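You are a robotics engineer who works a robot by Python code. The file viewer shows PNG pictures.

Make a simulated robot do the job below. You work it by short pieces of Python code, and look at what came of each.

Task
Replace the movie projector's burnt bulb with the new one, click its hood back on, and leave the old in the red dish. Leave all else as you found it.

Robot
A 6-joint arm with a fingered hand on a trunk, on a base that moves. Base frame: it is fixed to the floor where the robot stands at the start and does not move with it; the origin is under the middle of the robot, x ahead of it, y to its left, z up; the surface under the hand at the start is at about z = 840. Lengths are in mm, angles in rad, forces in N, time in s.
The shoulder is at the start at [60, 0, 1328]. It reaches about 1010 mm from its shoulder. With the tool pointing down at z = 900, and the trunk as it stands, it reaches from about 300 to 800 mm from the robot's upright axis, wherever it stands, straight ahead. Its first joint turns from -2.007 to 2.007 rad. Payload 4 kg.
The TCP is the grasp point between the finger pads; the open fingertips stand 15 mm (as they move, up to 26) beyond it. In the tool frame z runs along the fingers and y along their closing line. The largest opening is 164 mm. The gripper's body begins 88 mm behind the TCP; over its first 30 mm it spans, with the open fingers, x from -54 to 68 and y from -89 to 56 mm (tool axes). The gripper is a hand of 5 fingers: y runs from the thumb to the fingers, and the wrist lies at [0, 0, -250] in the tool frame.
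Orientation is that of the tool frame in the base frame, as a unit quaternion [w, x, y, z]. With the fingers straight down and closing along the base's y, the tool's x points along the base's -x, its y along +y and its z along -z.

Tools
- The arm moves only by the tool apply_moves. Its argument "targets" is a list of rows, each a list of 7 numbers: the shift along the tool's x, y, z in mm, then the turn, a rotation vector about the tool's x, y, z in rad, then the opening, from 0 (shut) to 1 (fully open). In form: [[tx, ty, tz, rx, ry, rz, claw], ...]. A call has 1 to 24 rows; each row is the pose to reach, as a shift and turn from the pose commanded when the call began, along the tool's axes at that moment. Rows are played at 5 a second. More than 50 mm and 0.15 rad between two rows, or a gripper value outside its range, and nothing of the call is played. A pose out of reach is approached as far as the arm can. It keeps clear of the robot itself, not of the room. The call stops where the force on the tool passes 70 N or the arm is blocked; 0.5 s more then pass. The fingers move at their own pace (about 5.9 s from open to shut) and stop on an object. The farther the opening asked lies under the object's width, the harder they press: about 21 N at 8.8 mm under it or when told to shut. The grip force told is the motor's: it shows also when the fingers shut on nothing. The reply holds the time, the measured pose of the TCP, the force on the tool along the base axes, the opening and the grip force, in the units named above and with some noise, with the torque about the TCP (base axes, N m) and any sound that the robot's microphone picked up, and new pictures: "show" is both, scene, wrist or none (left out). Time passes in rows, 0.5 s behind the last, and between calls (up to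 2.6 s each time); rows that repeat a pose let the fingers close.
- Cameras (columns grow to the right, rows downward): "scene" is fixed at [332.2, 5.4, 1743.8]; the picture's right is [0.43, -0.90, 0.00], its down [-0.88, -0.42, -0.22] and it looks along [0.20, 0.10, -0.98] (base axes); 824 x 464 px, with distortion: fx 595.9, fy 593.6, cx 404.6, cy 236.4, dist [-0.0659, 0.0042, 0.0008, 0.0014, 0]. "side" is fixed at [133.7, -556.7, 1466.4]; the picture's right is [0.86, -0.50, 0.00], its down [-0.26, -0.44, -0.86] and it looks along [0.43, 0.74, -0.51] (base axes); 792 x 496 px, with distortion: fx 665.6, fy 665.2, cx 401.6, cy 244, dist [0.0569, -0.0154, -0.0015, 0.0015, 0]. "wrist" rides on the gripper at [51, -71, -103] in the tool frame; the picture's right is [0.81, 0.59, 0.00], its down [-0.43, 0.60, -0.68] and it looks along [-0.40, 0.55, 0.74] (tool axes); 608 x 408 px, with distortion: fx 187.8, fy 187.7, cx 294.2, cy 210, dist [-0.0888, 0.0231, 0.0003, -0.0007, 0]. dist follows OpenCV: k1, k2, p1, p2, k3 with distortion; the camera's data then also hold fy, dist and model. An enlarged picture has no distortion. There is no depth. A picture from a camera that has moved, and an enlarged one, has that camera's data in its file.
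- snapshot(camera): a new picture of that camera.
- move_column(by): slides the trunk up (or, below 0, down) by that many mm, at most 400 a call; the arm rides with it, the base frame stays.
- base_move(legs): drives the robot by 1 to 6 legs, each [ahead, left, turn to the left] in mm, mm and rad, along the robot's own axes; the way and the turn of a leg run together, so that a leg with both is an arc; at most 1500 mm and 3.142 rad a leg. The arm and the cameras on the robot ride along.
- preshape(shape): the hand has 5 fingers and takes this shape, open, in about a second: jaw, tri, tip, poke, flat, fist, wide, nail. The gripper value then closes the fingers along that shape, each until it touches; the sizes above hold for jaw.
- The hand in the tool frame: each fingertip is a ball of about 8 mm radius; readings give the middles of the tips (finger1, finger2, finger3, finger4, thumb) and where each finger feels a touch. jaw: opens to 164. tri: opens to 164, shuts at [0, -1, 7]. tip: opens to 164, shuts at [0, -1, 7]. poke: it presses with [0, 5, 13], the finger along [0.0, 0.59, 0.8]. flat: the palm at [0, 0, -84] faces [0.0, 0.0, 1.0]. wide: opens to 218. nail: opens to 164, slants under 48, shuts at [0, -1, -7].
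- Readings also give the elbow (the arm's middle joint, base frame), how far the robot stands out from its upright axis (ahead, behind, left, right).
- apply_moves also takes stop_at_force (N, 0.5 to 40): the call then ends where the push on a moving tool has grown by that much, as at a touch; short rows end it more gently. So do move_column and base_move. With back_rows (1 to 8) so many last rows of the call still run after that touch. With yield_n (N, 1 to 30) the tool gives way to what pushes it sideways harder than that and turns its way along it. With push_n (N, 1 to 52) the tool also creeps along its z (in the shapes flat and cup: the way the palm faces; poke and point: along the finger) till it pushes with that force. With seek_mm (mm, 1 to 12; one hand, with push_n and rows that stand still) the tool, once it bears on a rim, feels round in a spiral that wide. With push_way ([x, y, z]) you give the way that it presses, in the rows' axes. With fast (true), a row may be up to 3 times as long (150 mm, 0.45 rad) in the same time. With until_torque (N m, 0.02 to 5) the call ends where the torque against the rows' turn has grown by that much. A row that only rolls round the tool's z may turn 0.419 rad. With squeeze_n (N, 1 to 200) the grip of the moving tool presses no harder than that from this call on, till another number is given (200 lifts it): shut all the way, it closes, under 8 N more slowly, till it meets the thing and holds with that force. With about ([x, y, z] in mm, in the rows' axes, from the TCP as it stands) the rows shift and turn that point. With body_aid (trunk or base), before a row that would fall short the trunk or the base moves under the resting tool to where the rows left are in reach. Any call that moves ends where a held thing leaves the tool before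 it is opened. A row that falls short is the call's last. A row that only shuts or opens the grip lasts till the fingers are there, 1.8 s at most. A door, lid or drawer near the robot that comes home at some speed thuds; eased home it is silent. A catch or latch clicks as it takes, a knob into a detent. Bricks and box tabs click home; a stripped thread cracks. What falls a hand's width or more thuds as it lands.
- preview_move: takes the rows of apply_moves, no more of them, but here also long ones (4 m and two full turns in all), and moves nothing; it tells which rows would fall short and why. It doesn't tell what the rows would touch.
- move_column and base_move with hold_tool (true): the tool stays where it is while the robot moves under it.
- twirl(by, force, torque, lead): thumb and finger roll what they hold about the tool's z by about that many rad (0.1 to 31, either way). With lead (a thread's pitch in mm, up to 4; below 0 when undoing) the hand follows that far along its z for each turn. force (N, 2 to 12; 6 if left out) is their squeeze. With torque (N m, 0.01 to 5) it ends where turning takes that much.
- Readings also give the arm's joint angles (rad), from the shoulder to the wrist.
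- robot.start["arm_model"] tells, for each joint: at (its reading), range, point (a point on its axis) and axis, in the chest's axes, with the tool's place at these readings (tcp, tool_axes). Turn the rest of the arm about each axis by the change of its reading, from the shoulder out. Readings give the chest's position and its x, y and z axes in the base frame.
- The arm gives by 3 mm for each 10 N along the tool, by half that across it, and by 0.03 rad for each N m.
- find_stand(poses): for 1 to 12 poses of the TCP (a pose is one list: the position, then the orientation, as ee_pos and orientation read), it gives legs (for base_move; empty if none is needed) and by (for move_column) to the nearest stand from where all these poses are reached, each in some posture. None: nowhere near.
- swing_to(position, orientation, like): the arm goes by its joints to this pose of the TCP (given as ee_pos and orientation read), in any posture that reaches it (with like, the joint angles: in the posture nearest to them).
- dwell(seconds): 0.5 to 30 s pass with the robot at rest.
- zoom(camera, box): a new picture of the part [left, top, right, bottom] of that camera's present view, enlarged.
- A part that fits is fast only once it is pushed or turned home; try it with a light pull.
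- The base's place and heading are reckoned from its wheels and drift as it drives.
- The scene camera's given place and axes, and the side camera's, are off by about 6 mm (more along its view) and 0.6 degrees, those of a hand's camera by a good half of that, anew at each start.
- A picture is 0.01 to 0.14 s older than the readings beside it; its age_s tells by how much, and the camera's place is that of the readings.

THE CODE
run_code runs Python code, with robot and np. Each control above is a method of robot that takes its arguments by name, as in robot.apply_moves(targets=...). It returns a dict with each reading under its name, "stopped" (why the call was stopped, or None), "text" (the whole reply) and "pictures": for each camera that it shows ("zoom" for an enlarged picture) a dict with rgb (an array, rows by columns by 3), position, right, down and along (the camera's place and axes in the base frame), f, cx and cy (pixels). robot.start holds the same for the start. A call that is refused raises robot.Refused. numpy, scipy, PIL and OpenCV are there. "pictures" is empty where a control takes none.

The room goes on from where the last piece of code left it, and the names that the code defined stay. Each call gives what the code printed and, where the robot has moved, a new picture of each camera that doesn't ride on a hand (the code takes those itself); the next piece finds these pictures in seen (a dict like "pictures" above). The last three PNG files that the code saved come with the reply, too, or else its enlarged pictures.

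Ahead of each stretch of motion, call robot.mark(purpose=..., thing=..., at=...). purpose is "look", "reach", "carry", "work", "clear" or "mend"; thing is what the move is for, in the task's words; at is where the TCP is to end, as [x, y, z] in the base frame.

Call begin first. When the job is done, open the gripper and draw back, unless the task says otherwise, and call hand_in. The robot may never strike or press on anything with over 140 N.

Request:
begin()

```text
The code runs in /workdir/runs/start0.
time: 0.0
ee_pos: [414.0, -277.5, 1107.4]
orientation: [-0.001, -0.001, 1.0, 0.0]
ft_force: [0.5, 0.0, -0.4]
moment: [0.03, -0.02, -0.01]
finger_gap: 163.9
finger_force: 0.0
shape: jaw
fingertips: [[85.2, -28.8, 7.2], [52.4, 73.1, 7.1], [-52.8, 73.4, 6.9], [-84.7, -27.9, 6.7], [0.3, -90.1, 6.6]]
joint angles: [0.665, 0.358, 0.0, 2.091, 0.0, 0.693, -2.236]
elbow: [185.6, -98.6, 1645.0]
trunk travel left (down, up): [-856.0, 134.0]
robot x, y, heading: [1.7, 0.1, 0.001]
stands out: [511.0, 308.0, 308.0, 375.0]
chest position: [1.0, -0.9, 1328.0]
chest axes: [[1.0, 0.0, -0.0009], [0.0, 1.0, 0.0001], [0.0009, -0.0001, 1.0]]
at 0 s; pictures: scene, side
```

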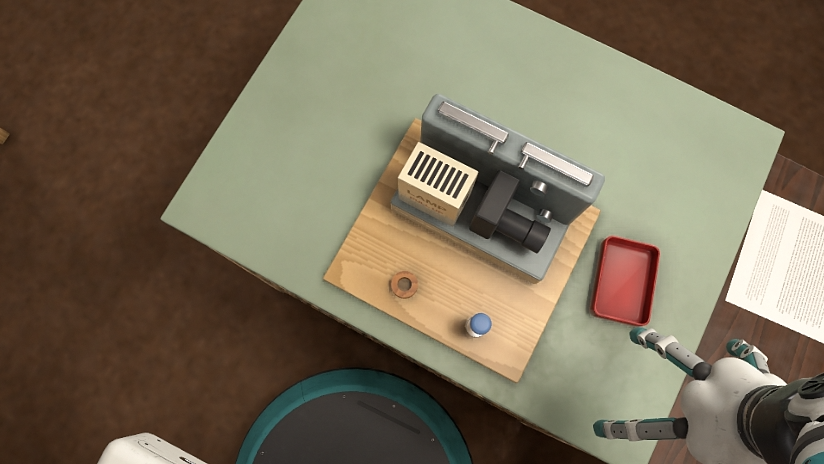

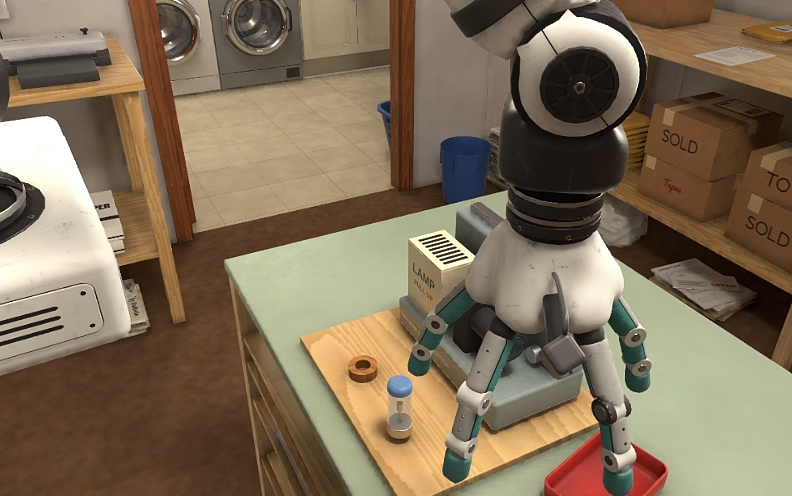

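```python
import numpy as np, cv2, json
from PIL import Image
print(robot.start.keys())
print(robot.start['arm_model'])
for k,v in robot.start['pictures'].items():
    print(k,{a:b for a,b in v.items() if a!='rgb'})
def save(p,name):
    Image.fromarray(np.asarray(p['rgb']).astype(np.uint8)).save(name)
z1=robot.zoom(camera='scene',box=[370,80,630,300])['pictures']['zoom']; save(z1,'z1.png')
z2=robot.zoom(camera='side',box=[380,200,520,340])['pictures']['zoom']; save(z2,'z2.png')
z3=robot.zoom(camera='side',box=[330,340,450,460])['pictures']['zoom']; save(z3,'z3.png')
for z in (z1,z2,z3): print({a:b for a,b in z.items() if a!='rgb'}, z['rgb'].shape)
```

```text
dict_keys(['stopped', 'text', 'time', 'ee_pos', 'orientation', 'ft_force', 'moment', 'finger_gap', 'finger_force', 'shape', 'fingertips', 'joint angles', 'elbow', 'trunk travel left (down, up)', 'robot x, y, heading', 'stands out', 'chest position', 'chest axes', 'pictures', 'arm_model'])
{'at': [0.66445, 0.35832, 0.0, 2.0909, -0.00017, 0.69237, -2.23507], 'range': [[-1.95477, 1.95477], [-0.31416, 2.70526], [0.0, 0.0], [0.03491, 2.56563], [-2.86234, 2.86234], [-1.41372, 1.41372], [-3.00197, 3.00197]], 'point': [[58.8, 0.2, -99.6], [58.7, 0.2, 0.4], [87.9, -22.7, 99.5], [184.6, -98.5, 317.2], [273.3, -168.0, 242.6], [411.6, -276.2, 31.1], [411.7, -276.2, -38.9]], 'axis': [[0.0009, -0.0001, -1.0], [0.6166, 0.7873, 0.0005], [0.0, 0.0, 0.0], [0.6166, 0.7873, 0.0005], [0.5033, -0.3937, -0.7692], [0.6165, 0.7874, 0.0004], [0.0009, -0.0002, -1.0]], 'slides': [False, False, False, False, False, False, False], 'tcp': [411.8, -276.2, -218.9], 'tool_axes': [[-1.0, 0.0, -0.0009], [0.0, 1.0, -0.0002], [0.0009, -0.0002, -1.0]]}
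scene {'position': array([ 332.2,    5.4, 1743.8]), 'right': array([ 0.4319, -0.9019,  0.    ]), 'down': array([-0.8797, -0.4212, -0.2207]), 'along': array([ 0.1991,  0.0953, -0.9753]), 'f': 595.9, 'cx': 404.6, 'cy': 236.4, 'fy': 593.6, 'dist': array([-0.0659,  0.0042,  0.0008,  0.0014,  0.    ]), 'model': 'radial', 'age_s': 0.064}
wrist {'position': array([ 362.4, -346.5, 1212.6]), 'right': array([-8.093e-01,  5.873e-01, -6.000e-04]), 'down': array([0.4313, 0.5951, 0.678 ]), 'along': array([ 0.3986,  0.5485, -0.7351]), 'f': 187.8, 'cx': 294.2, 'cy': 210.0, 'fy': 187.7, 'dist': array([-0.0888,  0.0231,  0.0003, -0.0007,  0.    ]), 'model': 'radial', 'age_s': 0.025}
side {'position': array([ 133.7, -556.7, 1466.4]), 'right': array([ 0.8638, -0.5038,  0.    ]), 'down': array([-0.257 , -0.4407, -0.8601]), 'along': array([ 0.4333,  0.7429, -0.5102]), 'f': 665.6, 'cx': 401.6, 'cy': 244.0, 'fy': 665.2, 'dist': array([ 0.0569, -0.0154, -0.0015,  0.0015,  0.    ]), 'model': 'radial', 'age_s': 0.109}
{'position': array([ 332.2,    5.4, 1743.8]), 'right': array([ 0.4319, -0.9019,  0.    ]), 'down': array([-0.8797, -0.4212, -0.2207]), 'along': array([ 0.1991,  0.0953, -0.9753]), 'f': 1225.6, 'cx': 212.9, 'cy': 327.4, 'age_s': 0.064} (460, 824, 3)
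{'position': array([ 133.7, -556.7, 1466.4]), 'right': array([ 0.8638, -0.5038,  0.    ]), 'down': array([-0.257 , -0.4407, -0.8601]), 'along': array([ 0.4333,  0.7429, -0.5102]), 'f': 2368.1, 'cx': 224.4, 'cy': 156.5, 'age_s': 0.109} (498, 792, 3)
{'position': array([ 133.7, -556.7, 1466.4]), 'right': array([ 0.8638, -0.5038,  0.    ]), 'down': array([-0.257 , -0.4407, -0.8601]), 'along': array([ 0.4333,  0.7429, -0.5102]), 'f': 2780.1, 'cx': 444.4, 'cy': -400.8, 'age_s': 0.109} (498, 792, 3)
at 0 s; pictures: z1.png, z2.png, z3.png
```

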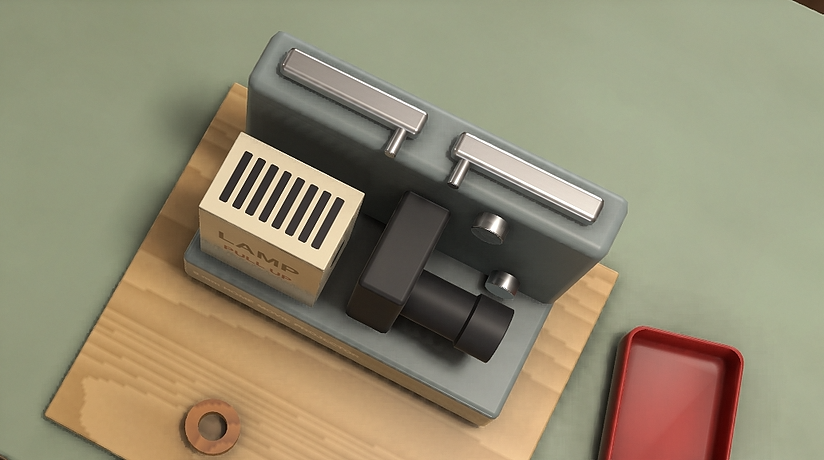

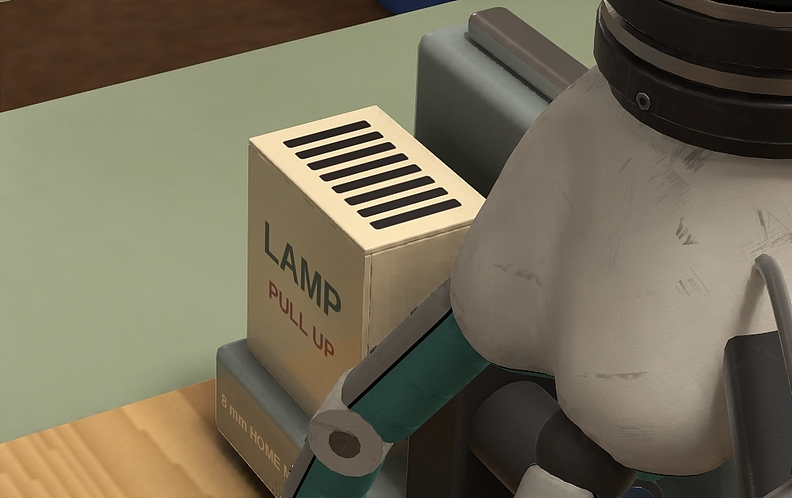

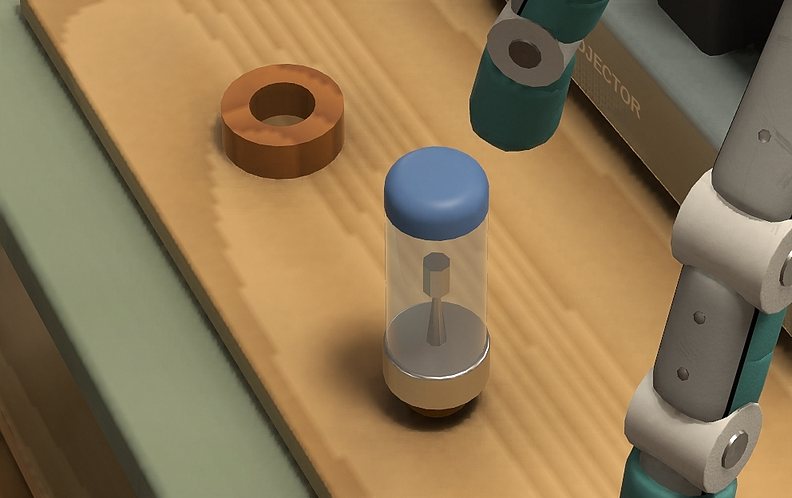

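```python
def zoom(cam,box,name):
    z=robot.zoom(camera=cam,box=box)['pictures']['zoom']; save(z,name); return z
za=zoom('scene',[375,260,513,350],'za.png')
zb=zoom('side',[360,370,440,455],'zb.png')
w0=robot.snapshot(camera='wrist')['pictures']['wrist']; save(w0,'w0.png')
```

```text
at 0 s; pictures: za.png, zb.png, w0.png
```

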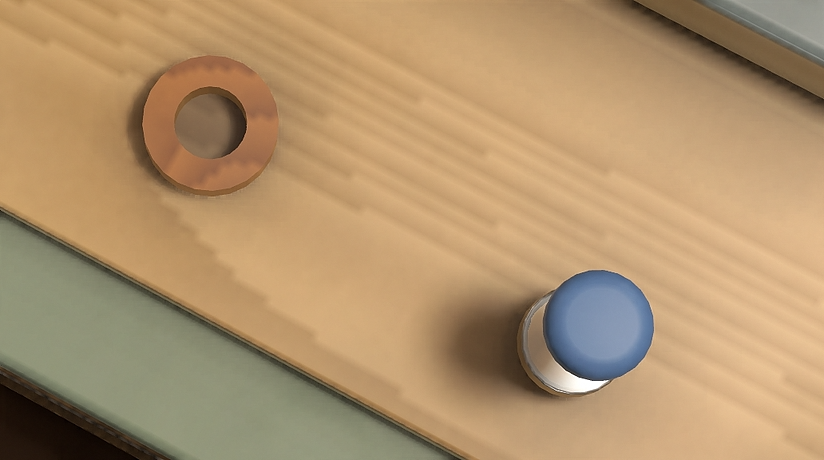

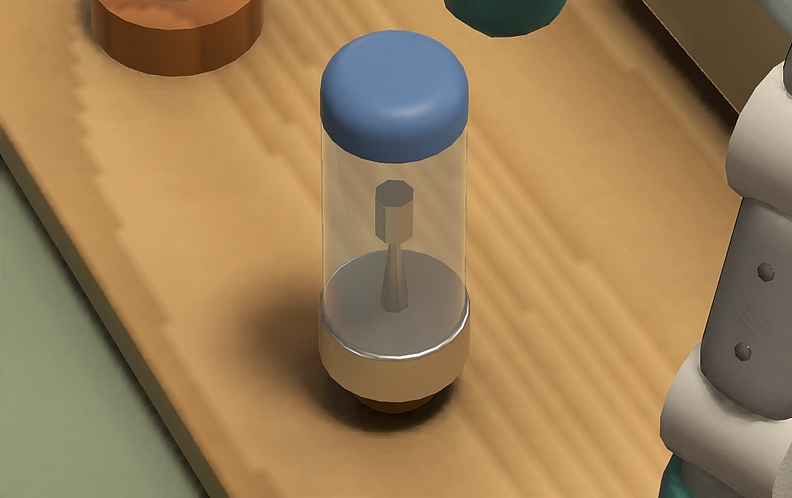

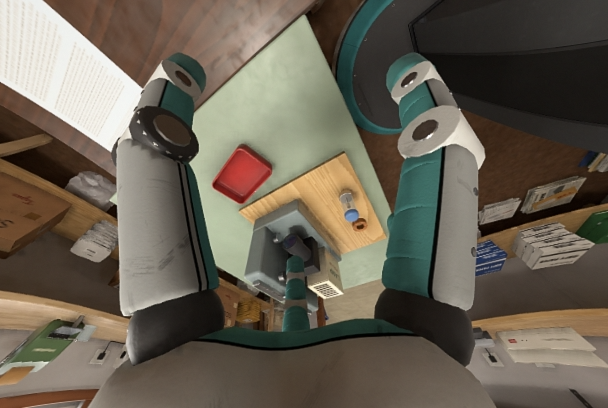

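```python
def ray(p,u,v):
    fx=p['f']; fy=p.get('fy',fx)
    if 'dist' in p:
        K=np.array([[fx,0,p['cx']],[0,fy,p['cy']],[0,0,1.]])
        xy=cv2.undistortPointsIter(np.array([[[u,v]]],float),K,np.array(p['dist'],float),None,None,(3,100,1e-9))[0,0]
    else: xy=np.array([(u-p['cx'])/fx,(v-p['cy'])/fy])
    d=xy[0]*np.array(p['right'])+xy[1]*np.array(p['down'])+np.array(p['along'])
    return np.array(p['position'],float), d/np.linalg.norm(d)
def onz(p,u,v,z):
    o,d=ray(p,u,v); return o+d*(z-o[2])/d[2]
def tri(*obs):
    A=np.zeros((3,3));b=np.zeros(3);R=[]
    for p,u,v in obs:
        o,d=ray(p,u,v);M=np.eye(3)-np.outer(d,d);A+=M;b+=M@o;R.append((o,M))
    x=np.linalg.solve(A,b)
    return x.round(1),[round(float(np.linalg.norm(M@(x-o))),1) for o,M in R]
def proj(p,X):
    X=np.array(X,float)-np.array(p['position'])
    x,y,z=X@np.array(p['right']),X@np.array(p['down']),X@np.array(p['along'])
    x=x/z;y=y/z
    if 'dist' in p:
        k1,k2,p1,p2,k3=p['dist'];r2=x*x+y*y;s=1+k1*r2+k2*r2*r2+k3*r2**3
        x,y=x*s+2*p1*x*y+p2*(r2+2*x*x),y*s+p1*(r2+2*y*y)+2*p2*x*y
    return np.array([p['f']*x+p['cx'],p.get('fy',p['f'])*y+p['cy']]).T
S0=robot.start['pictures']
print('hood A',tri((z1,242,132),(z2,375,106)))
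print('hood B',tri((z1,199,206),(z2,249,139)))
print('hood C',tri((z1,327,270),(z2,366,251)))
print('ring top',tri((za,210,122),(z3,282,103)))
print('bulb top',tri((za,602,323),(zb,394,73)))
print('board corner',tri((S0['scene'],324,277),(S0['side'],301,337)))
print('table corner',tri((S0['scene'],161,217),(S0['side'],224,260)))
zc=zoom('scene',[380,120,518,240],'zc.png')
zd=zoom('side',[280,300,440,480],'zd.png')
ze=zoom('wrist',[290,170,390,310],'ze.png')
```

```text
hood A (array([ 602. ,  118. , 1005.5]), [5.0, 5.0])
hood B (array([ 545.6,  121.3, 1005. ]), [4.8, 4.8])
hood C (array([ 541.6,   31.4, 1005.3]), [5.5, 5.5])
ring top (array([440. ,  61.8, 870.2]), [5.4, 5.4])
bulb top (array([427.6, -58.8, 939.6]), [5.4, 5.4])
board corner (array([398.6, 176.7, 854.5]), [6.0, 6.0])
table corner (array([371.5, 456.6, 843.7]), [7.0, 7.0])
at 0 s; pictures: zc.png, zd.png, ze.png
```

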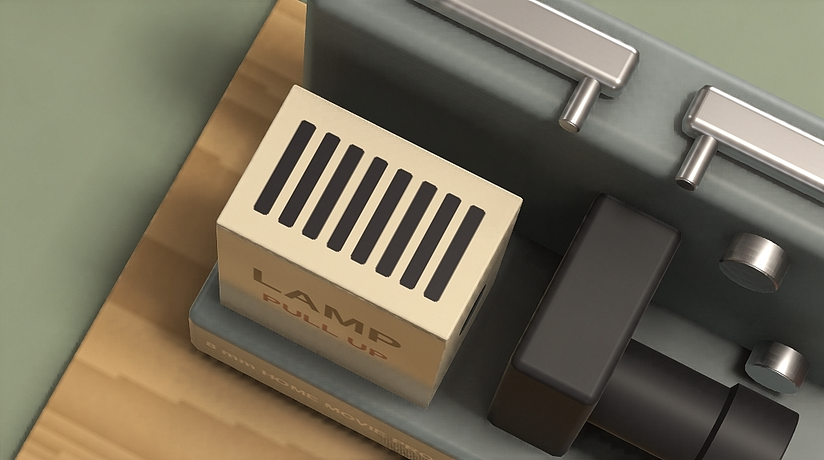

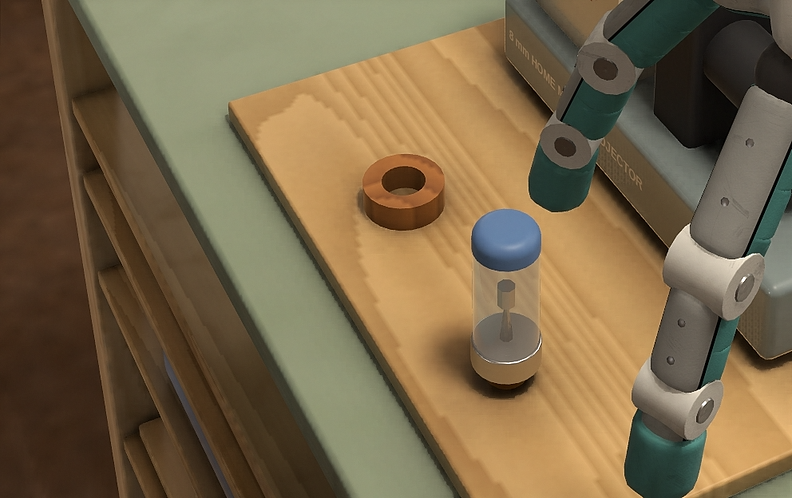

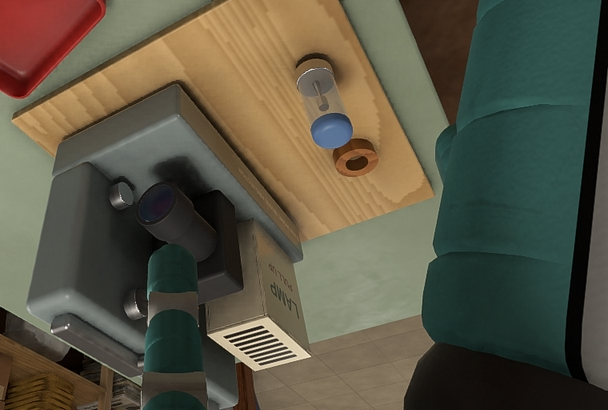

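```python
zf=zoom('scene',[580,180,824,340],'zf.png')
zg=zoom('scene',[580,310,824,464],'zg.png')
zh=zoom('side',[390,300,690,496],'zh.png')
```

```text
at 0 s; pictures: zf.png, zg.png, zh.png
```

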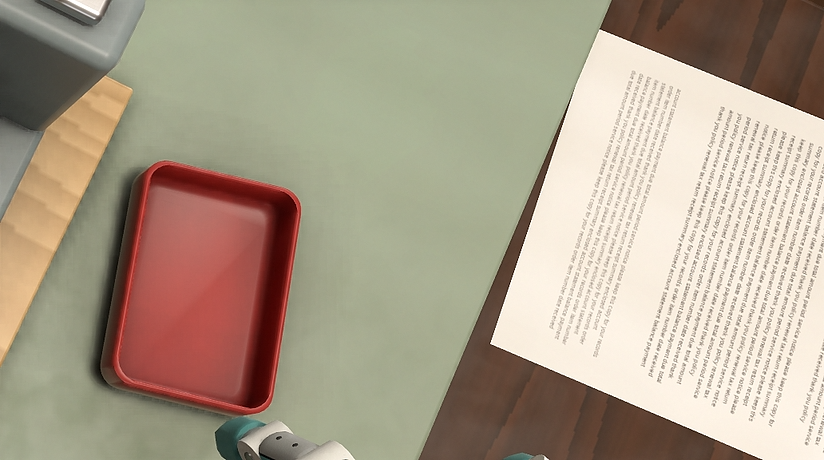

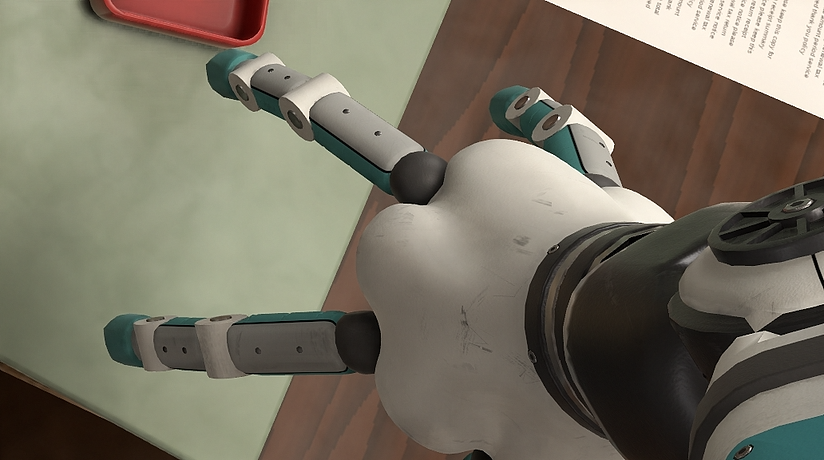

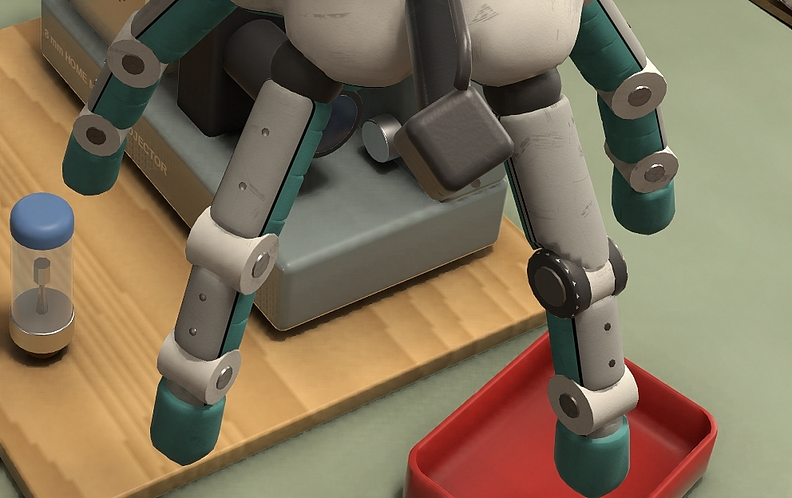

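```python
from scipy.spatial.transform import Rotation as Rot
def Rq(q): return Rot.from_quat([q[1],q[2],q[3],q[0]]).as_matrix()
def tipsW(r): return np.array(r['ee_pos'])+np.array(r['fingertips'])@Rq(r['orientation']).T
def overlay(p,pts,name,rad=None,scale=1):
    im=np.ascontiguousarray(np.asarray(p['rgb']).astype(np.uint8)).copy()
    if scale!=1: im=cv2.resize(im,None,fx=scale,fy=scale,interpolation=cv2.INTER_CUBIC)
    for X in pts:
        uv=proj(p,X); d=(np.array(X)-p['position'])@p['along']
        c=(int(round(uv[0]*scale*16)),int(round(uv[1]*scale*16)))
        cv2.circle(im,c,16,(255,0,0),-1,cv2.LINE_AA,4)
        if rad: cv2.circle(im,c,int(16*scale*rad*p['f']/d),(255,255,0),1,cv2.LINE_AA,4)
    Image.fromarray(im).save(name)
rs=[robot.snapshot(camera='wrist') for i in range(8)]
print(rs[0].keys())
for r in rs: print(r.get('time'),r.get('ee_pos'),r.get('orientation'),r['pictures']['wrist']['position'])
T=tipsW(robot.start);print(T)
overlay(zg,T,'o1.png',8);overlay(zh,T,'o2.png',8);overlay(w0,T,'o3.png',8,2)
```

```text
dict_keys(['stopped', 'text', 'taken', 'pictures'])
None None None [ 362.4 -346.5 1212.6]
None None None [ 362.4 -346.5 1212.6]
None None None [ 362.4 -346.5 1212.6]
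None None None [ 362.4 -346.5 1212.6]
None None None [ 362.4 -346.5 1212.6]
None None None [ 362.4 -346.5 1212.6]
None None None [ 362.4 -346.5 1212.6]
None None None [ 362.4 -346.5 1212.6]
[[ 328.84354071 -306.47035646 1100.37035646]
 [ 361.43980992 -204.50496019 1100.40496019]
 [ 466.63918912 -203.99456081 1100.39456081]
 [ 498.74206112 -305.23055794 1100.53055794]
 [ 413.86700087 -367.600433   1100.800433  ]]
at 0 s; pictures: o1.png, o2.png, o3.png
```

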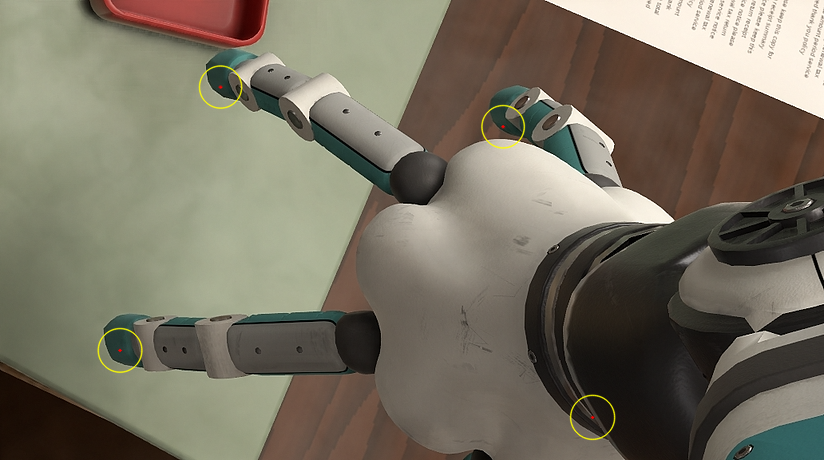

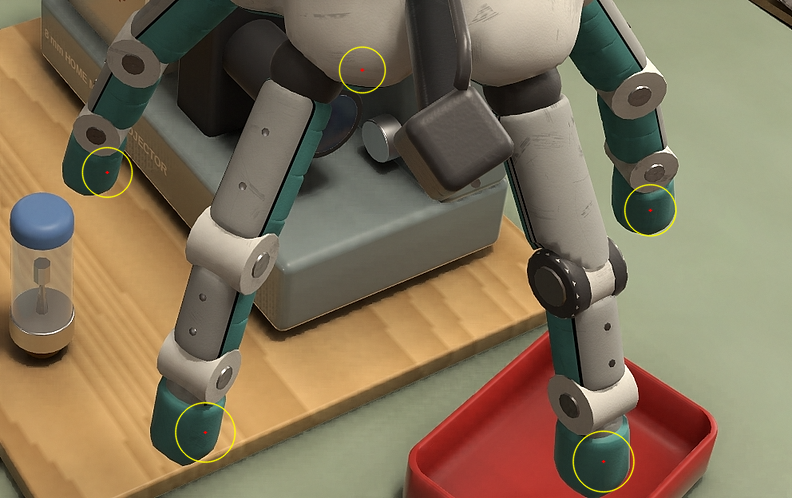

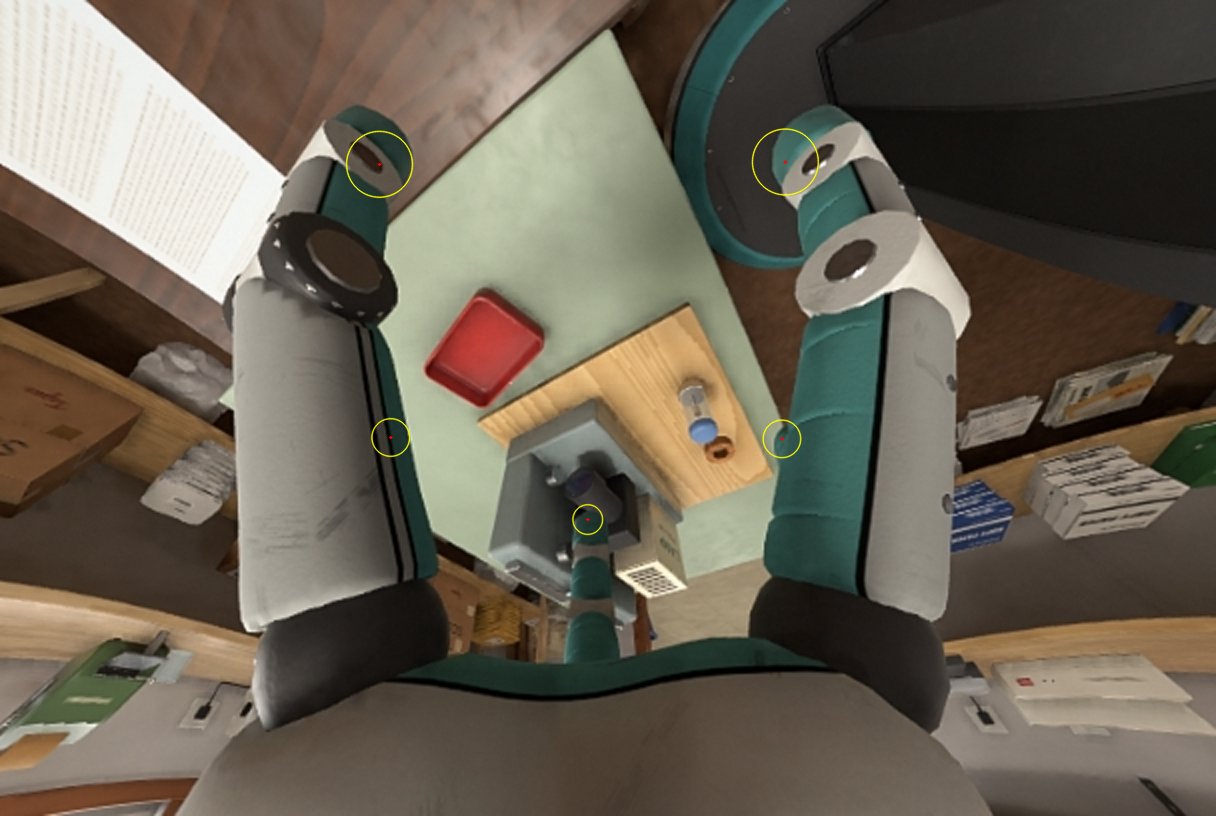

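```python
from scipy.optimize import least_squares
def camname(p):
    if np.allclose(p['position'],S0['scene']['position'],atol=.5): return 'scene'
    if np.allclose(p['position'],S0['side']['position'],atol=.5): return 'side'
    return 'wrist'
CAL={'scene':np.zeros(6),'side':np.zeros(6),'wrist':np.zeros(6)}
def cor(p,cal=None):
    c=(cal or CAL)[camname(p)]
    M=np.array([p['right'],p['down'],p['along']]).T
    q=dict(p); q['position']=np.array(p['position'])+M@c[:3]
    M2=M@Rot.from_rotvec(c[3:]).as_matrix()
    q['right'],q['down'],q['along']=M2.T
    return q
OBS={
 'hA':[(zc,296,85),(z2,375,106),(ze,254,371)],
 'hB':[(zc,217,221),(z2,249,139),(ze,311,357)],
 'hC':[(zc,446,339),(z2,366,251),(ze,267,315)],
 'hD':[(zc,523,199),(ze,208,333)],
 'ring':[(za,210.5,122.5),(z3,282,103),(ze,357,161)],
 'bulb':[(za,602,323),(zb,394,70),(ze,332,134)],
 'bd1':[(z1,45,415),(zd,229,102),(ze,434,195)],
 'bd3':[(zf,132,89),(ze,11,120)],
 'bd2':[(S0['scene'],517,381),(w0,345,151.5)],
 'tc':[(S0['scene'],161,217),(S0['side'],224,260)],
}
KNOWN=[(zg,123,339,T[1],1.5),(zg,226,73,T[2],1.5),(zg,510,110,T[3],1.5),(zh,186,432,T[0],1.5),(zh,91,168,T[1],1.5),(zh,592,462,T[4],1.5),(zh,643,206,T[3],1.5),(w0,294.7,260,T[2],1.5)]
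SAMEZ=[['hA','hB','hC','hD'],['bd1','bd2','bd3']]
def BA():
    names=list(OBS); X0=np.array([tri(*OBS[n])[0] for n in names])
    def unpack(x): return {'scene':x[:6],'side':x[6:12],'wrist':x[12:18]},dict(zip(names,x[18:].reshape(-1,3)))
    def res(x):
        cal,P=unpack(x); r=[]
        for k,s in (('scene',1),('side',1),('wrist',.55)):
            r+=list(cal[k][:3]/(np.array([3.5,3.5,6])*s))+list(cal[k][3:]/(0.007*s))
        for n in names:
            for p,u,v in OBS[n]:
                q=cor(p,cal); d=np.linalg.norm(P[n]-q['position'])
                s=np.hypot(1.0,(0.6 if camname(p)=='wrist' else .3)*p['f']/d)
                r+=list((proj(q,P[n])-[u,v])/s)
        for p,u,v,X,s in KNOWN:
            q=cor(p,cal); d=np.linalg.norm(X-q['position'])
            r+=list((proj(q,X)-[u,v])/(s*p['f']/d))
        for g in SAMEZ:
            z=np.array([P[n][2] for n in g]); r+=list((z-z.mean())/.3)
        r.append((P['tc'][2]-840)/3)
        return np.array(r)
    s=least_squares(res,np.r_[np.zeros(18),X0.ravel()],x_scale='jac')
    cal,P=unpack(s.x); CAL.update(cal)
    cov=np.linalg.inv(s.jac.T@s.jac); sd=np.sqrt(np.diag(cov))[18:].reshape(-1,3)
    print('cost',s.cost,len(s.fun))
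    for k in cal: print(k,cal[k].round(4))
    for n,e in zip(names,sd): print(n,P[n].round(1),e.round(1))
    return P
np.set_printoptions(suppress=True,linewidth=160)
P=BA()
zi=zoom('wrist',[235,185,345,315],'zi.png')
zj=zoom('scene',[450,130,610,290],'zj.png')
```

```text
cost 13.901582203316815 94
scene [ 0.293   2.5268  2.0633 -0.0044 -0.0022  0.0015]
side [ 1.6879  1.2264  2.0759  0.0002  0.0037 -0.0043]
wrist [-0.7109  0.8772  5.0036  0.0054 -0.0007  0.002 ]
hA [ 600.2  114.8 1005.1] [1.7 2.1 1.5]
hB [ 544.1  118.  1005. ] [1.5 2.1 1.5]
hC [ 539.9   30.  1004.7] [1.3 1.7 1.5]
hD [ 595.9   27.1 1004.9] [1.6 1.7 1.5]
ring [438.6  58.5 870.8] [1.4 2.  1.9]
bulb [426.2 -61.4 940.8] [1.  1.3 1.4]
bd1 [395.7 172.9 856.2] [1.6 2.7 2.1]
bd3 [ 674.6 -164.   856.3] [2.  1.4 2.1]
bd2 [ 381.1 -149.7  856.2] [1.6 1.7 2.1]
tc [371.5 454.1 841.2] [2.6 4.5 2.6]
at 0 s; pictures: zi.png, zj.png
```

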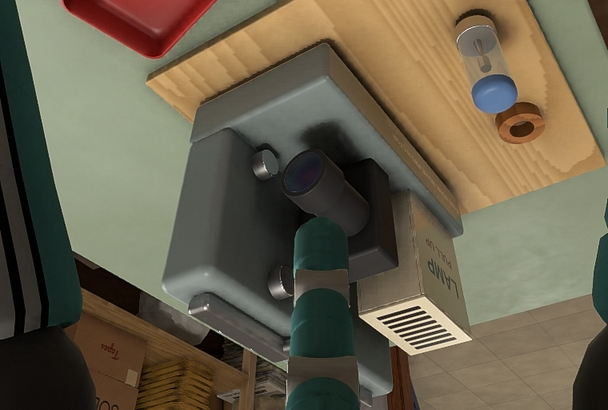

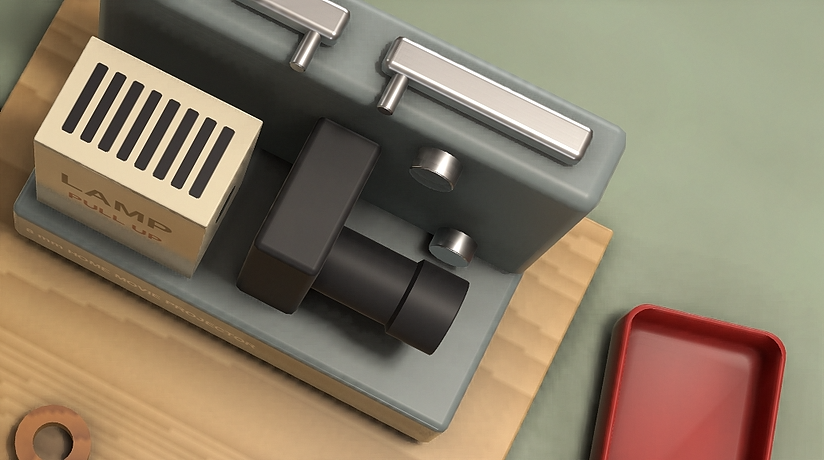

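```python
yaw=-0.046
Rz=lambda a: Rot.from_euler('z',a).as_matrix()
HC=np.mean([P[k] for k in ('hA','hB','hC','hD')],0); print(HC)
def loc(X): 
    Y=Rz(-yaw)@(np.array(X)-[HC[0],HC[1],0]); return Y.round(1)
def wor(Y): return Rz(yaw)@np.array(Y,float)+[HC[0],HC[1],0]
def ctri(*obs): return tri(*[(cor(p),u,v) for p,u,v in obs])
def conz(p,u,v,z): return onz(cor(p),u,v,z)
def vert(p,u,v,xy):
    o,d=ray(cor(p),u,v); t=((np.array(xy[:2])-o[:2])@d[:2])/(d[:2]@d[:2]); X=o+t*d; return X.round(1)
print('hood bottom B',vert(z2,247,350,P['hB']),vert(zc,220,302,P['hB']),vert(zc,428,406,P['hC']),vert(zi,410,190,P['hC']))
g=ctri((zj,316,274),(zi,396,262));print('gate top near right',g,loc(g[0]))
for uv in [(257,248),(323,117),(381,144),(317,276)]: print(' gate',loc(conz(zj,*uv,g[0][2])))
g=ctri((z1,291,50),(z2,495,8));print('arm top far-left',g,loc(g[0]))
za_=g[0][2]
for uv in [(291,48),(279,75),(417,134),(428,113),(463,132),(603,200),(595,222)]: print(' arm',loc(conz(z1,*uv,za_)))
for uv in [(391,154),(455,186)]: print(' spindle',loc(conz(z1,*uv,za_-7)))
g=ctri((z1,251,78),(z2,423,38));print('wall top near-left',g,loc(g[0]))
g=ctri((z1,604,252),(zi,214,283));print('wall top near-right',g,loc(g[0]))
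print('wall foot',loc(conz(zj,518,273,900)),loc(conz(zc,535,247,900)))
print('deck',loc(conz(zj,443,430,900)),loc(conz(zj,14,213,900)))
print('bulb levels',[vert(zb,394,v,P['bulb']) for v in (70,110,305,348,380)])
q=cor(zb); d=(P['bulb']-q['position'])@q['along']; print('bulb dia',148*d/q['f'])
d=(P['bulb']-[0,0,70]-q['position'])@q['along']; print('base dia',152*d/q['f'],' stub',82*d/q['f'])
q=cor(za); d=(P['ring']-q['position'])@q['along']; print('ring',136*d/q['f'],73*d/q['f'])
d=(P['bulb']-q['position'])@q['along']; print('bulb',111*d/q['f'])
for uv in [(150,158),(304,192),(268,417),(108,380)]: print('dish',conz(zf,*uv,868).round(1))
print(ctri((zf,297,198),(zh,716,420)))
```

```text
[ 570.02633859   72.45302843 1004.93456465]
hood bottom B [544.3 117.8 905.4] [544.  118.  906.1] [540.   29.  910.2] [539.   30.4 910.1]
gate top near right (array([ 537. ,  -22.3, 1004.8]), [4.0, 4.0]) [ -28.6  -96.2 1004.8]
 gate [ -26.3  -68.5 1004.8]
 gate [  43.2  -67.4 1004.8]
 gate [  44.   -96.4 1004.8]
 gate [ -25.2  -98.  1004.8]
arm top far-left (array([ 648.5,  104.8, 1040.8]), [0.2, 0.2]) [  76.9   35.9 1040.8]
 arm [  78.2   36.5 1040.8]
 arm [  58.9   34.8 1040.8]
 arm [  64.2  -56.8 1040.8]
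 arm [  79.6  -56.7 1040.8]
 arm [  78.5  -80.8 1040.8]
 arm [  79.  -173.4 1040.8]
 arm [  64.2 -174.9 1040.8]
 spindle [  48.1  -48.3 1033.8]
 spindle [  48.   -91.6 1033.8]
wall top near-left (array([ 627.2,  121.9, 1025.3]), [0.5, 0.5]) [  54.8   52.  1025.3]
wall top near-right (array([ 610.9, -116.4, 1036.5]), [2.0, 2.0]) [  49.5 -186.8 1036.5]
wall foot [  54.7 -190.6  900. ] [ 50.6 -52.1 900. ]
deck [ -36.6 -191.4  900. ] [-38.8  51.9 900. ]
bulb levels [array([426.1, -61.3, 940.8]), array([426.1, -61.4, 930.5]), array([426.3, -61.5, 878. ]), array([426.3, -61.5, 865.9]), array([426.4, -61.5, 856.8])]
bulb dia 28.652028745969623
base dia 30.807392569290066  stub 16.619777570274902
ring 39.41293889368918 21.15547455323022
bulb 29.150654777337305
dish [ 638.1 -184.9  868. ]
dish [ 656.3 -266.7  868. ]
dish [ 534.8 -291.3  868. ]
dish [ 516.7 -208.6  868. ]
(array([ 649.2, -262.3,  876.1]), [0.7, 0.7])
at 0 s; pictures: none, as the robot has not moved
```

```python
def infinger(p,u,v,r,i,off=0):
    R=Rq(r['orientation']);t=np.array(r['ee_pos']);tip=np.array(r['fingertips'][i])
    e=np.r_[tip[:2]/np.linalg.norm(tip[:2]),0];n=np.cross([0,0,1],e)
    o,d=ray(cor(p),u,v);o=R.T@(o-t);d=R.T@d
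    s=(np.sign(o@n)*off-o@n)/(d@n);X=o+s*d
    return round(X@e,1),round(X[2],1)
r0=robot.start
print('f1',[infinger(zh,*uv,r0,0) for uv in [(303,70),(233,250),(200,365),(186,432)]])
print('f1 caps',[infinger(zh,*uv,r0,0,11) for uv in [(260,265),(225,378)]])
print('f2 caps',[infinger(zh,*uv,r0,1,11) for uv in [(131,64),(94,135)]],infinger(zh,91,168,r0,1))
print('f4 caps',[infinger(zh,*uv,r0,3,11) for uv in [(640,96),(654,172)]],infinger(zh,643,206,r0,3))
print('th',[infinger(zh,*uv,r0,4) for uv in [(524,85),(578,273),(593,395),(592,462)]])
print('ball f2',[infinger(zg,*uv,r0,1) for uv in [(362,343)]],'f3',infinger(zg,418,177,r0,2))
gb=conz(zj,236,287,906);print('gate foot',loc(gb), vert(zj,254,250,gb))
gb=conz(zj,293,317,906);print('gate foot',loc(gb), vert(zj,317,279,gb))
gb=conz(zi,383,160,906);print('gate foot',loc(gb), vert(zi,399,268,gb))
print('wall foot',loc(conz(zj,518,273,906)),loc(conz(zc,535,247,906)),loc(conz(zi,226,127,906)))
print('deck',ctri((zj,443,431),(zh,279,270),(zi,330,80)))
```

```text
f1 [(np.float64(50.6), np.float64(-91.2)), (np.float64(76.4), np.float64(-48.2)), (np.float64(87.7), np.float64(-15.8)), (np.float64(92.0), np.float64(5.9))]
f1 caps [(np.float64(80.8), np.float64(-53.2)), (np.float64(92.5), np.float64(-22.9))]
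f2 caps [(np.float64(74.8), np.float64(-47.8)), (np.float64(85.9), np.float64(-17.0))] (np.float64(91.0), np.float64(6.8))
f4 caps [(np.float64(72.3), np.float64(-49.5)), (np.float64(83.1), np.float64(-19.0))] (np.float64(90.6), np.float64(5.5))
th [(np.float64(45.9), np.float64(-87.9)), (np.float64(73.8), np.float64(-46.8)), (np.float64(86.4), np.float64(-14.6)), (np.float64(90.8), np.float64(6.2))]
ball f2 [(np.float64(47.7), np.float64(-92.4))] f3 (np.float64(47.3), np.float64(-89.7))
gate foot [-21.4 -66.9 906. ] [545.6   6.1 982.2]
gate foot [-21.7 -99.3 906. ] [543.8 -25.5 988.2]
gate foot [-27.1 -87.  906. ] [ 536.3  -11.9 1003. ]
wall foot [  52.6 -189.8  906. ] [ 48.6 -52.3 906. ] [  55.2 -189.3  906. ]
deck (array([ 521.2, -115.5,  906.9]), [1.5, 2.4, 2.1])
at 0 s; pictures: none, as the robot has not moved
```

```python
from scipy.spatial.transform import Slerp
def Rdown(a):
    # tool z down, tool y along base direction a
    y=np.array([np.cos(a),np.sin(a),0]);z=np.array([0,0,-1.]);return np.array([np.cross(y,z),y,z]).T
ST={'p':np.array(robot.start['ee_pos'],float),'R':Rq(robot.start['orientation']),'g':1.0}
LOG=[]
def brief(r):
    print(r['text'])
def rows_from(poses):
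    rows=[]
    for p,R,g in poses:
        rows.append([float(v) for v in np.r_[ST['R'].T@(np.array(p)-ST['p']),Rot.from_matrix(ST['R'].T@R).as_rotvec(),g]])
    return rows
def play(poses,**kw):
    r=robot.apply_moves(targets=rows_from(poses),**kw); LOG.append(r)
    p,R,g=poses[-1]
    if r['stopped'] or 'push_n' in kw or 'yield_n' in kw:
        ST.update(p=np.array(r['ee_pos'],float),R=Rq(r['orientation']),g=g)
    else: ST.update(p=np.array(p,float),R=R,g=g)
    return r
def ease(t): return t*t*(3-2*t)
def path(pts,n,R=None,g=None,rad=40,gspan=(0,1),rspan=(0,1)):
    pts=[ST['p'].copy()]+[np.array(p,float) for p in pts]
    D=[pts[0]]
    for i in range(1,len(pts)-1):
        a,b,c=pts[i-1:i+2]; la,lc=np.linalg.norm(a-b),np.linalg.norm(c-b)
        rr=rad[i-1] if hasattr(rad,'__len__') else rad
        s=b+(a-b)/la*min(rr,la*(1 if i==1 else .5)); e=b+(c-b)/lc*min(rr,lc*(1 if i==len(pts)-2 else .5))
        D+=[(1-t)**2*s+2*t*(1-t)*b+t*t*e for t in np.linspace(0,1,20)]
    D=np.array(D+[pts[-1]]); L=np.r_[0,np.cumsum(np.linalg.norm(np.diff(D,axis=0),axis=1)+1e-9)]
    R=ST['R'] if R is None else R; g=ST['g'] if g is None else g
    sl=Slerp([0,1],Rot.from_matrix([ST['R'],R])); out=[]
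    for k in range(1,n+1):
        t=k/n; s=ease(t)*L[-1]
        tr=np.clip((t-rspan[0])/(rspan[1]-rspan[0]),0,1); tg=np.clip((t-gspan[0])/(gspan[1]-gspan[0]),0,1)
        out.append((np.array([np.interp(s,L,D[:,j]) for j in range(3)]),sl(ease(tr)).as_matrix(),float(ST['g']+(g-ST['g'])*tg)))
    return out
RH=Rdown(yaw)
hov=wor([2.5,0,1068])
ps=path([hov+[-25,-50,20],hov],18,R=RH,g=75/164)
print(robot.preview_move(targets=rows_from(ps))['text'])
robot.mark(purpose='reach',thing="projector's hood",at=[float(v) for v in wor([3.8,0,1006])])
r=robot.preshape(shape='tri'); print(r['fingertips'])
r=play(ps,show='wrist'); brief(r); print(ST['p'])
w1=r['pictures']['wrist']; r1=r; overlay(cor(w1),[P[k] for k in ('hA','hB','hC','hD')]+list(tipsW(r)),'w1.png',scale=2)
```

```text
every row is in reach
fingertips at the last pose, as now bent (base frame): [[548.0, 159.0, 1062.0], [648.0, 123.0, 1063.0], [643.0, 17.0, 1063.0], [540.0, -10.0, 1062.0], [482.0, 77.0, 1062.0]]
[[111.1, -35.6, -10.7], [52.4, 73.1, 7.1], [-52.8, 73.4, 6.9], [-111.4, -35.7, -9.5], [0.3, -90.1, 6.6]]
time: 5.6
ee_pos: [572.4, 72.8, 1069.9]
orientation: [0.001, 0.723, 0.691, -0.001]
ft_force: [-0.5, -0.5, -0.2]
moment: [-0.02, 0.0, -0.02]
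finger_gap: 75.6
finger_force: 0.0
shape: tri
fingertips: [[113.3, -36.9, -11.0], [26.8, 37.1, 5.6], [-26.5, 37.5, 5.8], [-113.5, -36.9, -11.2], [-1.2, -45.2, 6.5]]
joint angles: [-0.141, 0.571, 0.0, 1.866, -0.002, 0.703, 0.188]
elbow: [282.9, 31.7, 1602.6]
joints allow a turn about the tool's z of: [2.793, -3.142]
trunk travel left (down, up): [-856.0, 134.0]
robot x, y, heading: [1.7, 0.1, 0.001]
stands out: [645.0, 308.0, 308.0, 308.0]
chest position: [1.9, 1.9, 1327.6]
chest axes: [[1.0, 0.0, -0.0016], [0.0, 1.0, -0.0011], [0.0016, 0.0011, 1.0]]
[ 572.52369406   72.33806898 1068.        ]
at 6 s; pictures: scene, side, w1.png
```

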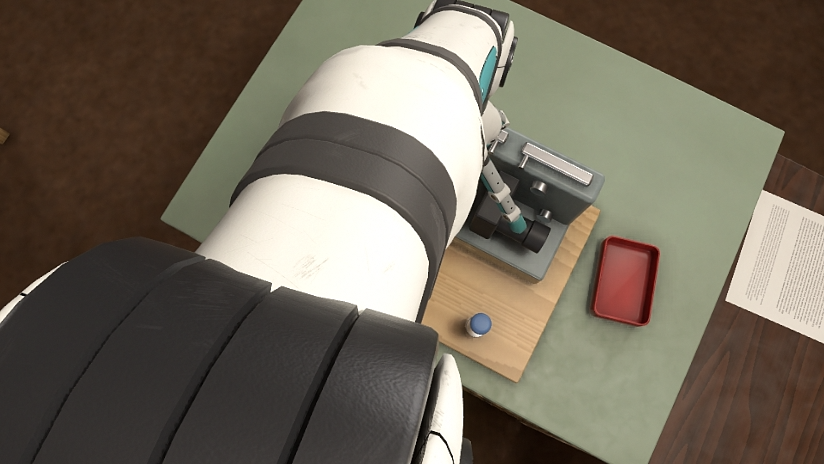

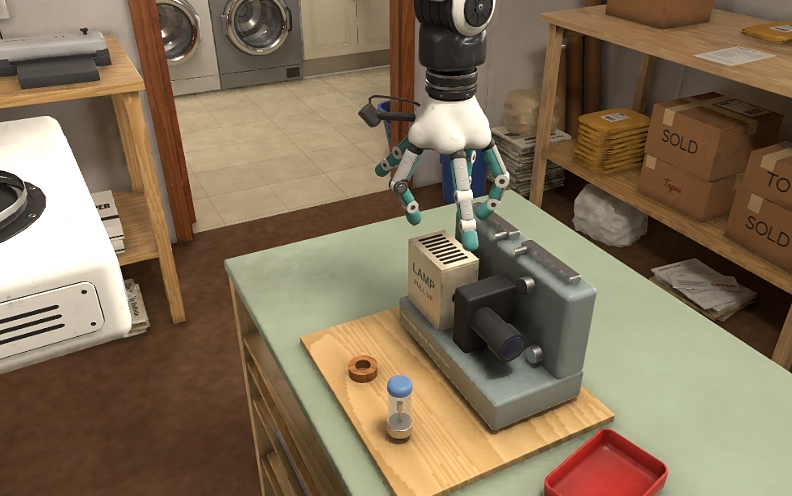

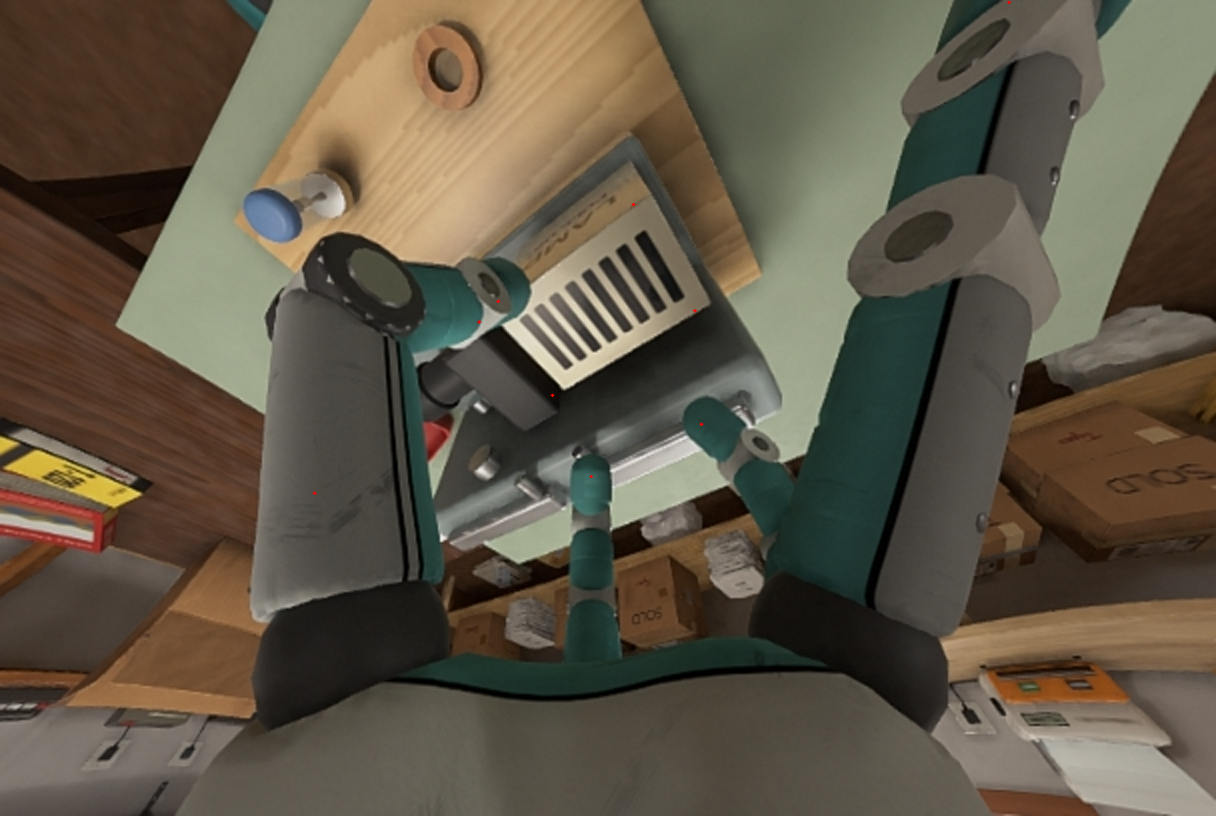

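```python
print({a:b for a,b in w1.items() if a!='rgb'})
print(Rq(r1['orientation']).T@(w1['position']-np.array(r1['ee_pos'])), Rq(r0['orientation']).T@(w0['position']-np.array(r0['ee_pos'])))
zk=zoom('wrist',[225,60,405,260],'zk.png')
zl=zoom('side',[365,130,605,340],'zl.png')
zm=zoom('wrist',[105,0,255,130],'zm.png')
```

```text
{'position': array([ 503.8,  128.7, 1173.6]), 'right': array([ 0.6251,  0.7805, -0.0023]), 'down': array([ 0.5755, -0.459 ,  0.6769]), 'along': array([ 0.5272, -0.4245, -0.7361]), 'f': 187.8, 'cx': 294.2, 'cy': 210.0, 'fy': 187.7, 'dist': array([-0.0888,  0.0231,  0.0003, -0.0007,  0.    ]), 'model': 'radial', 'age_s': 0.05}
[  52.44599065  -71.05196018 -103.85324751] [  51.9481929   -68.89645181 -105.09645181]
at 6 s; pictures: zk.png, zl.png, zm.png
```

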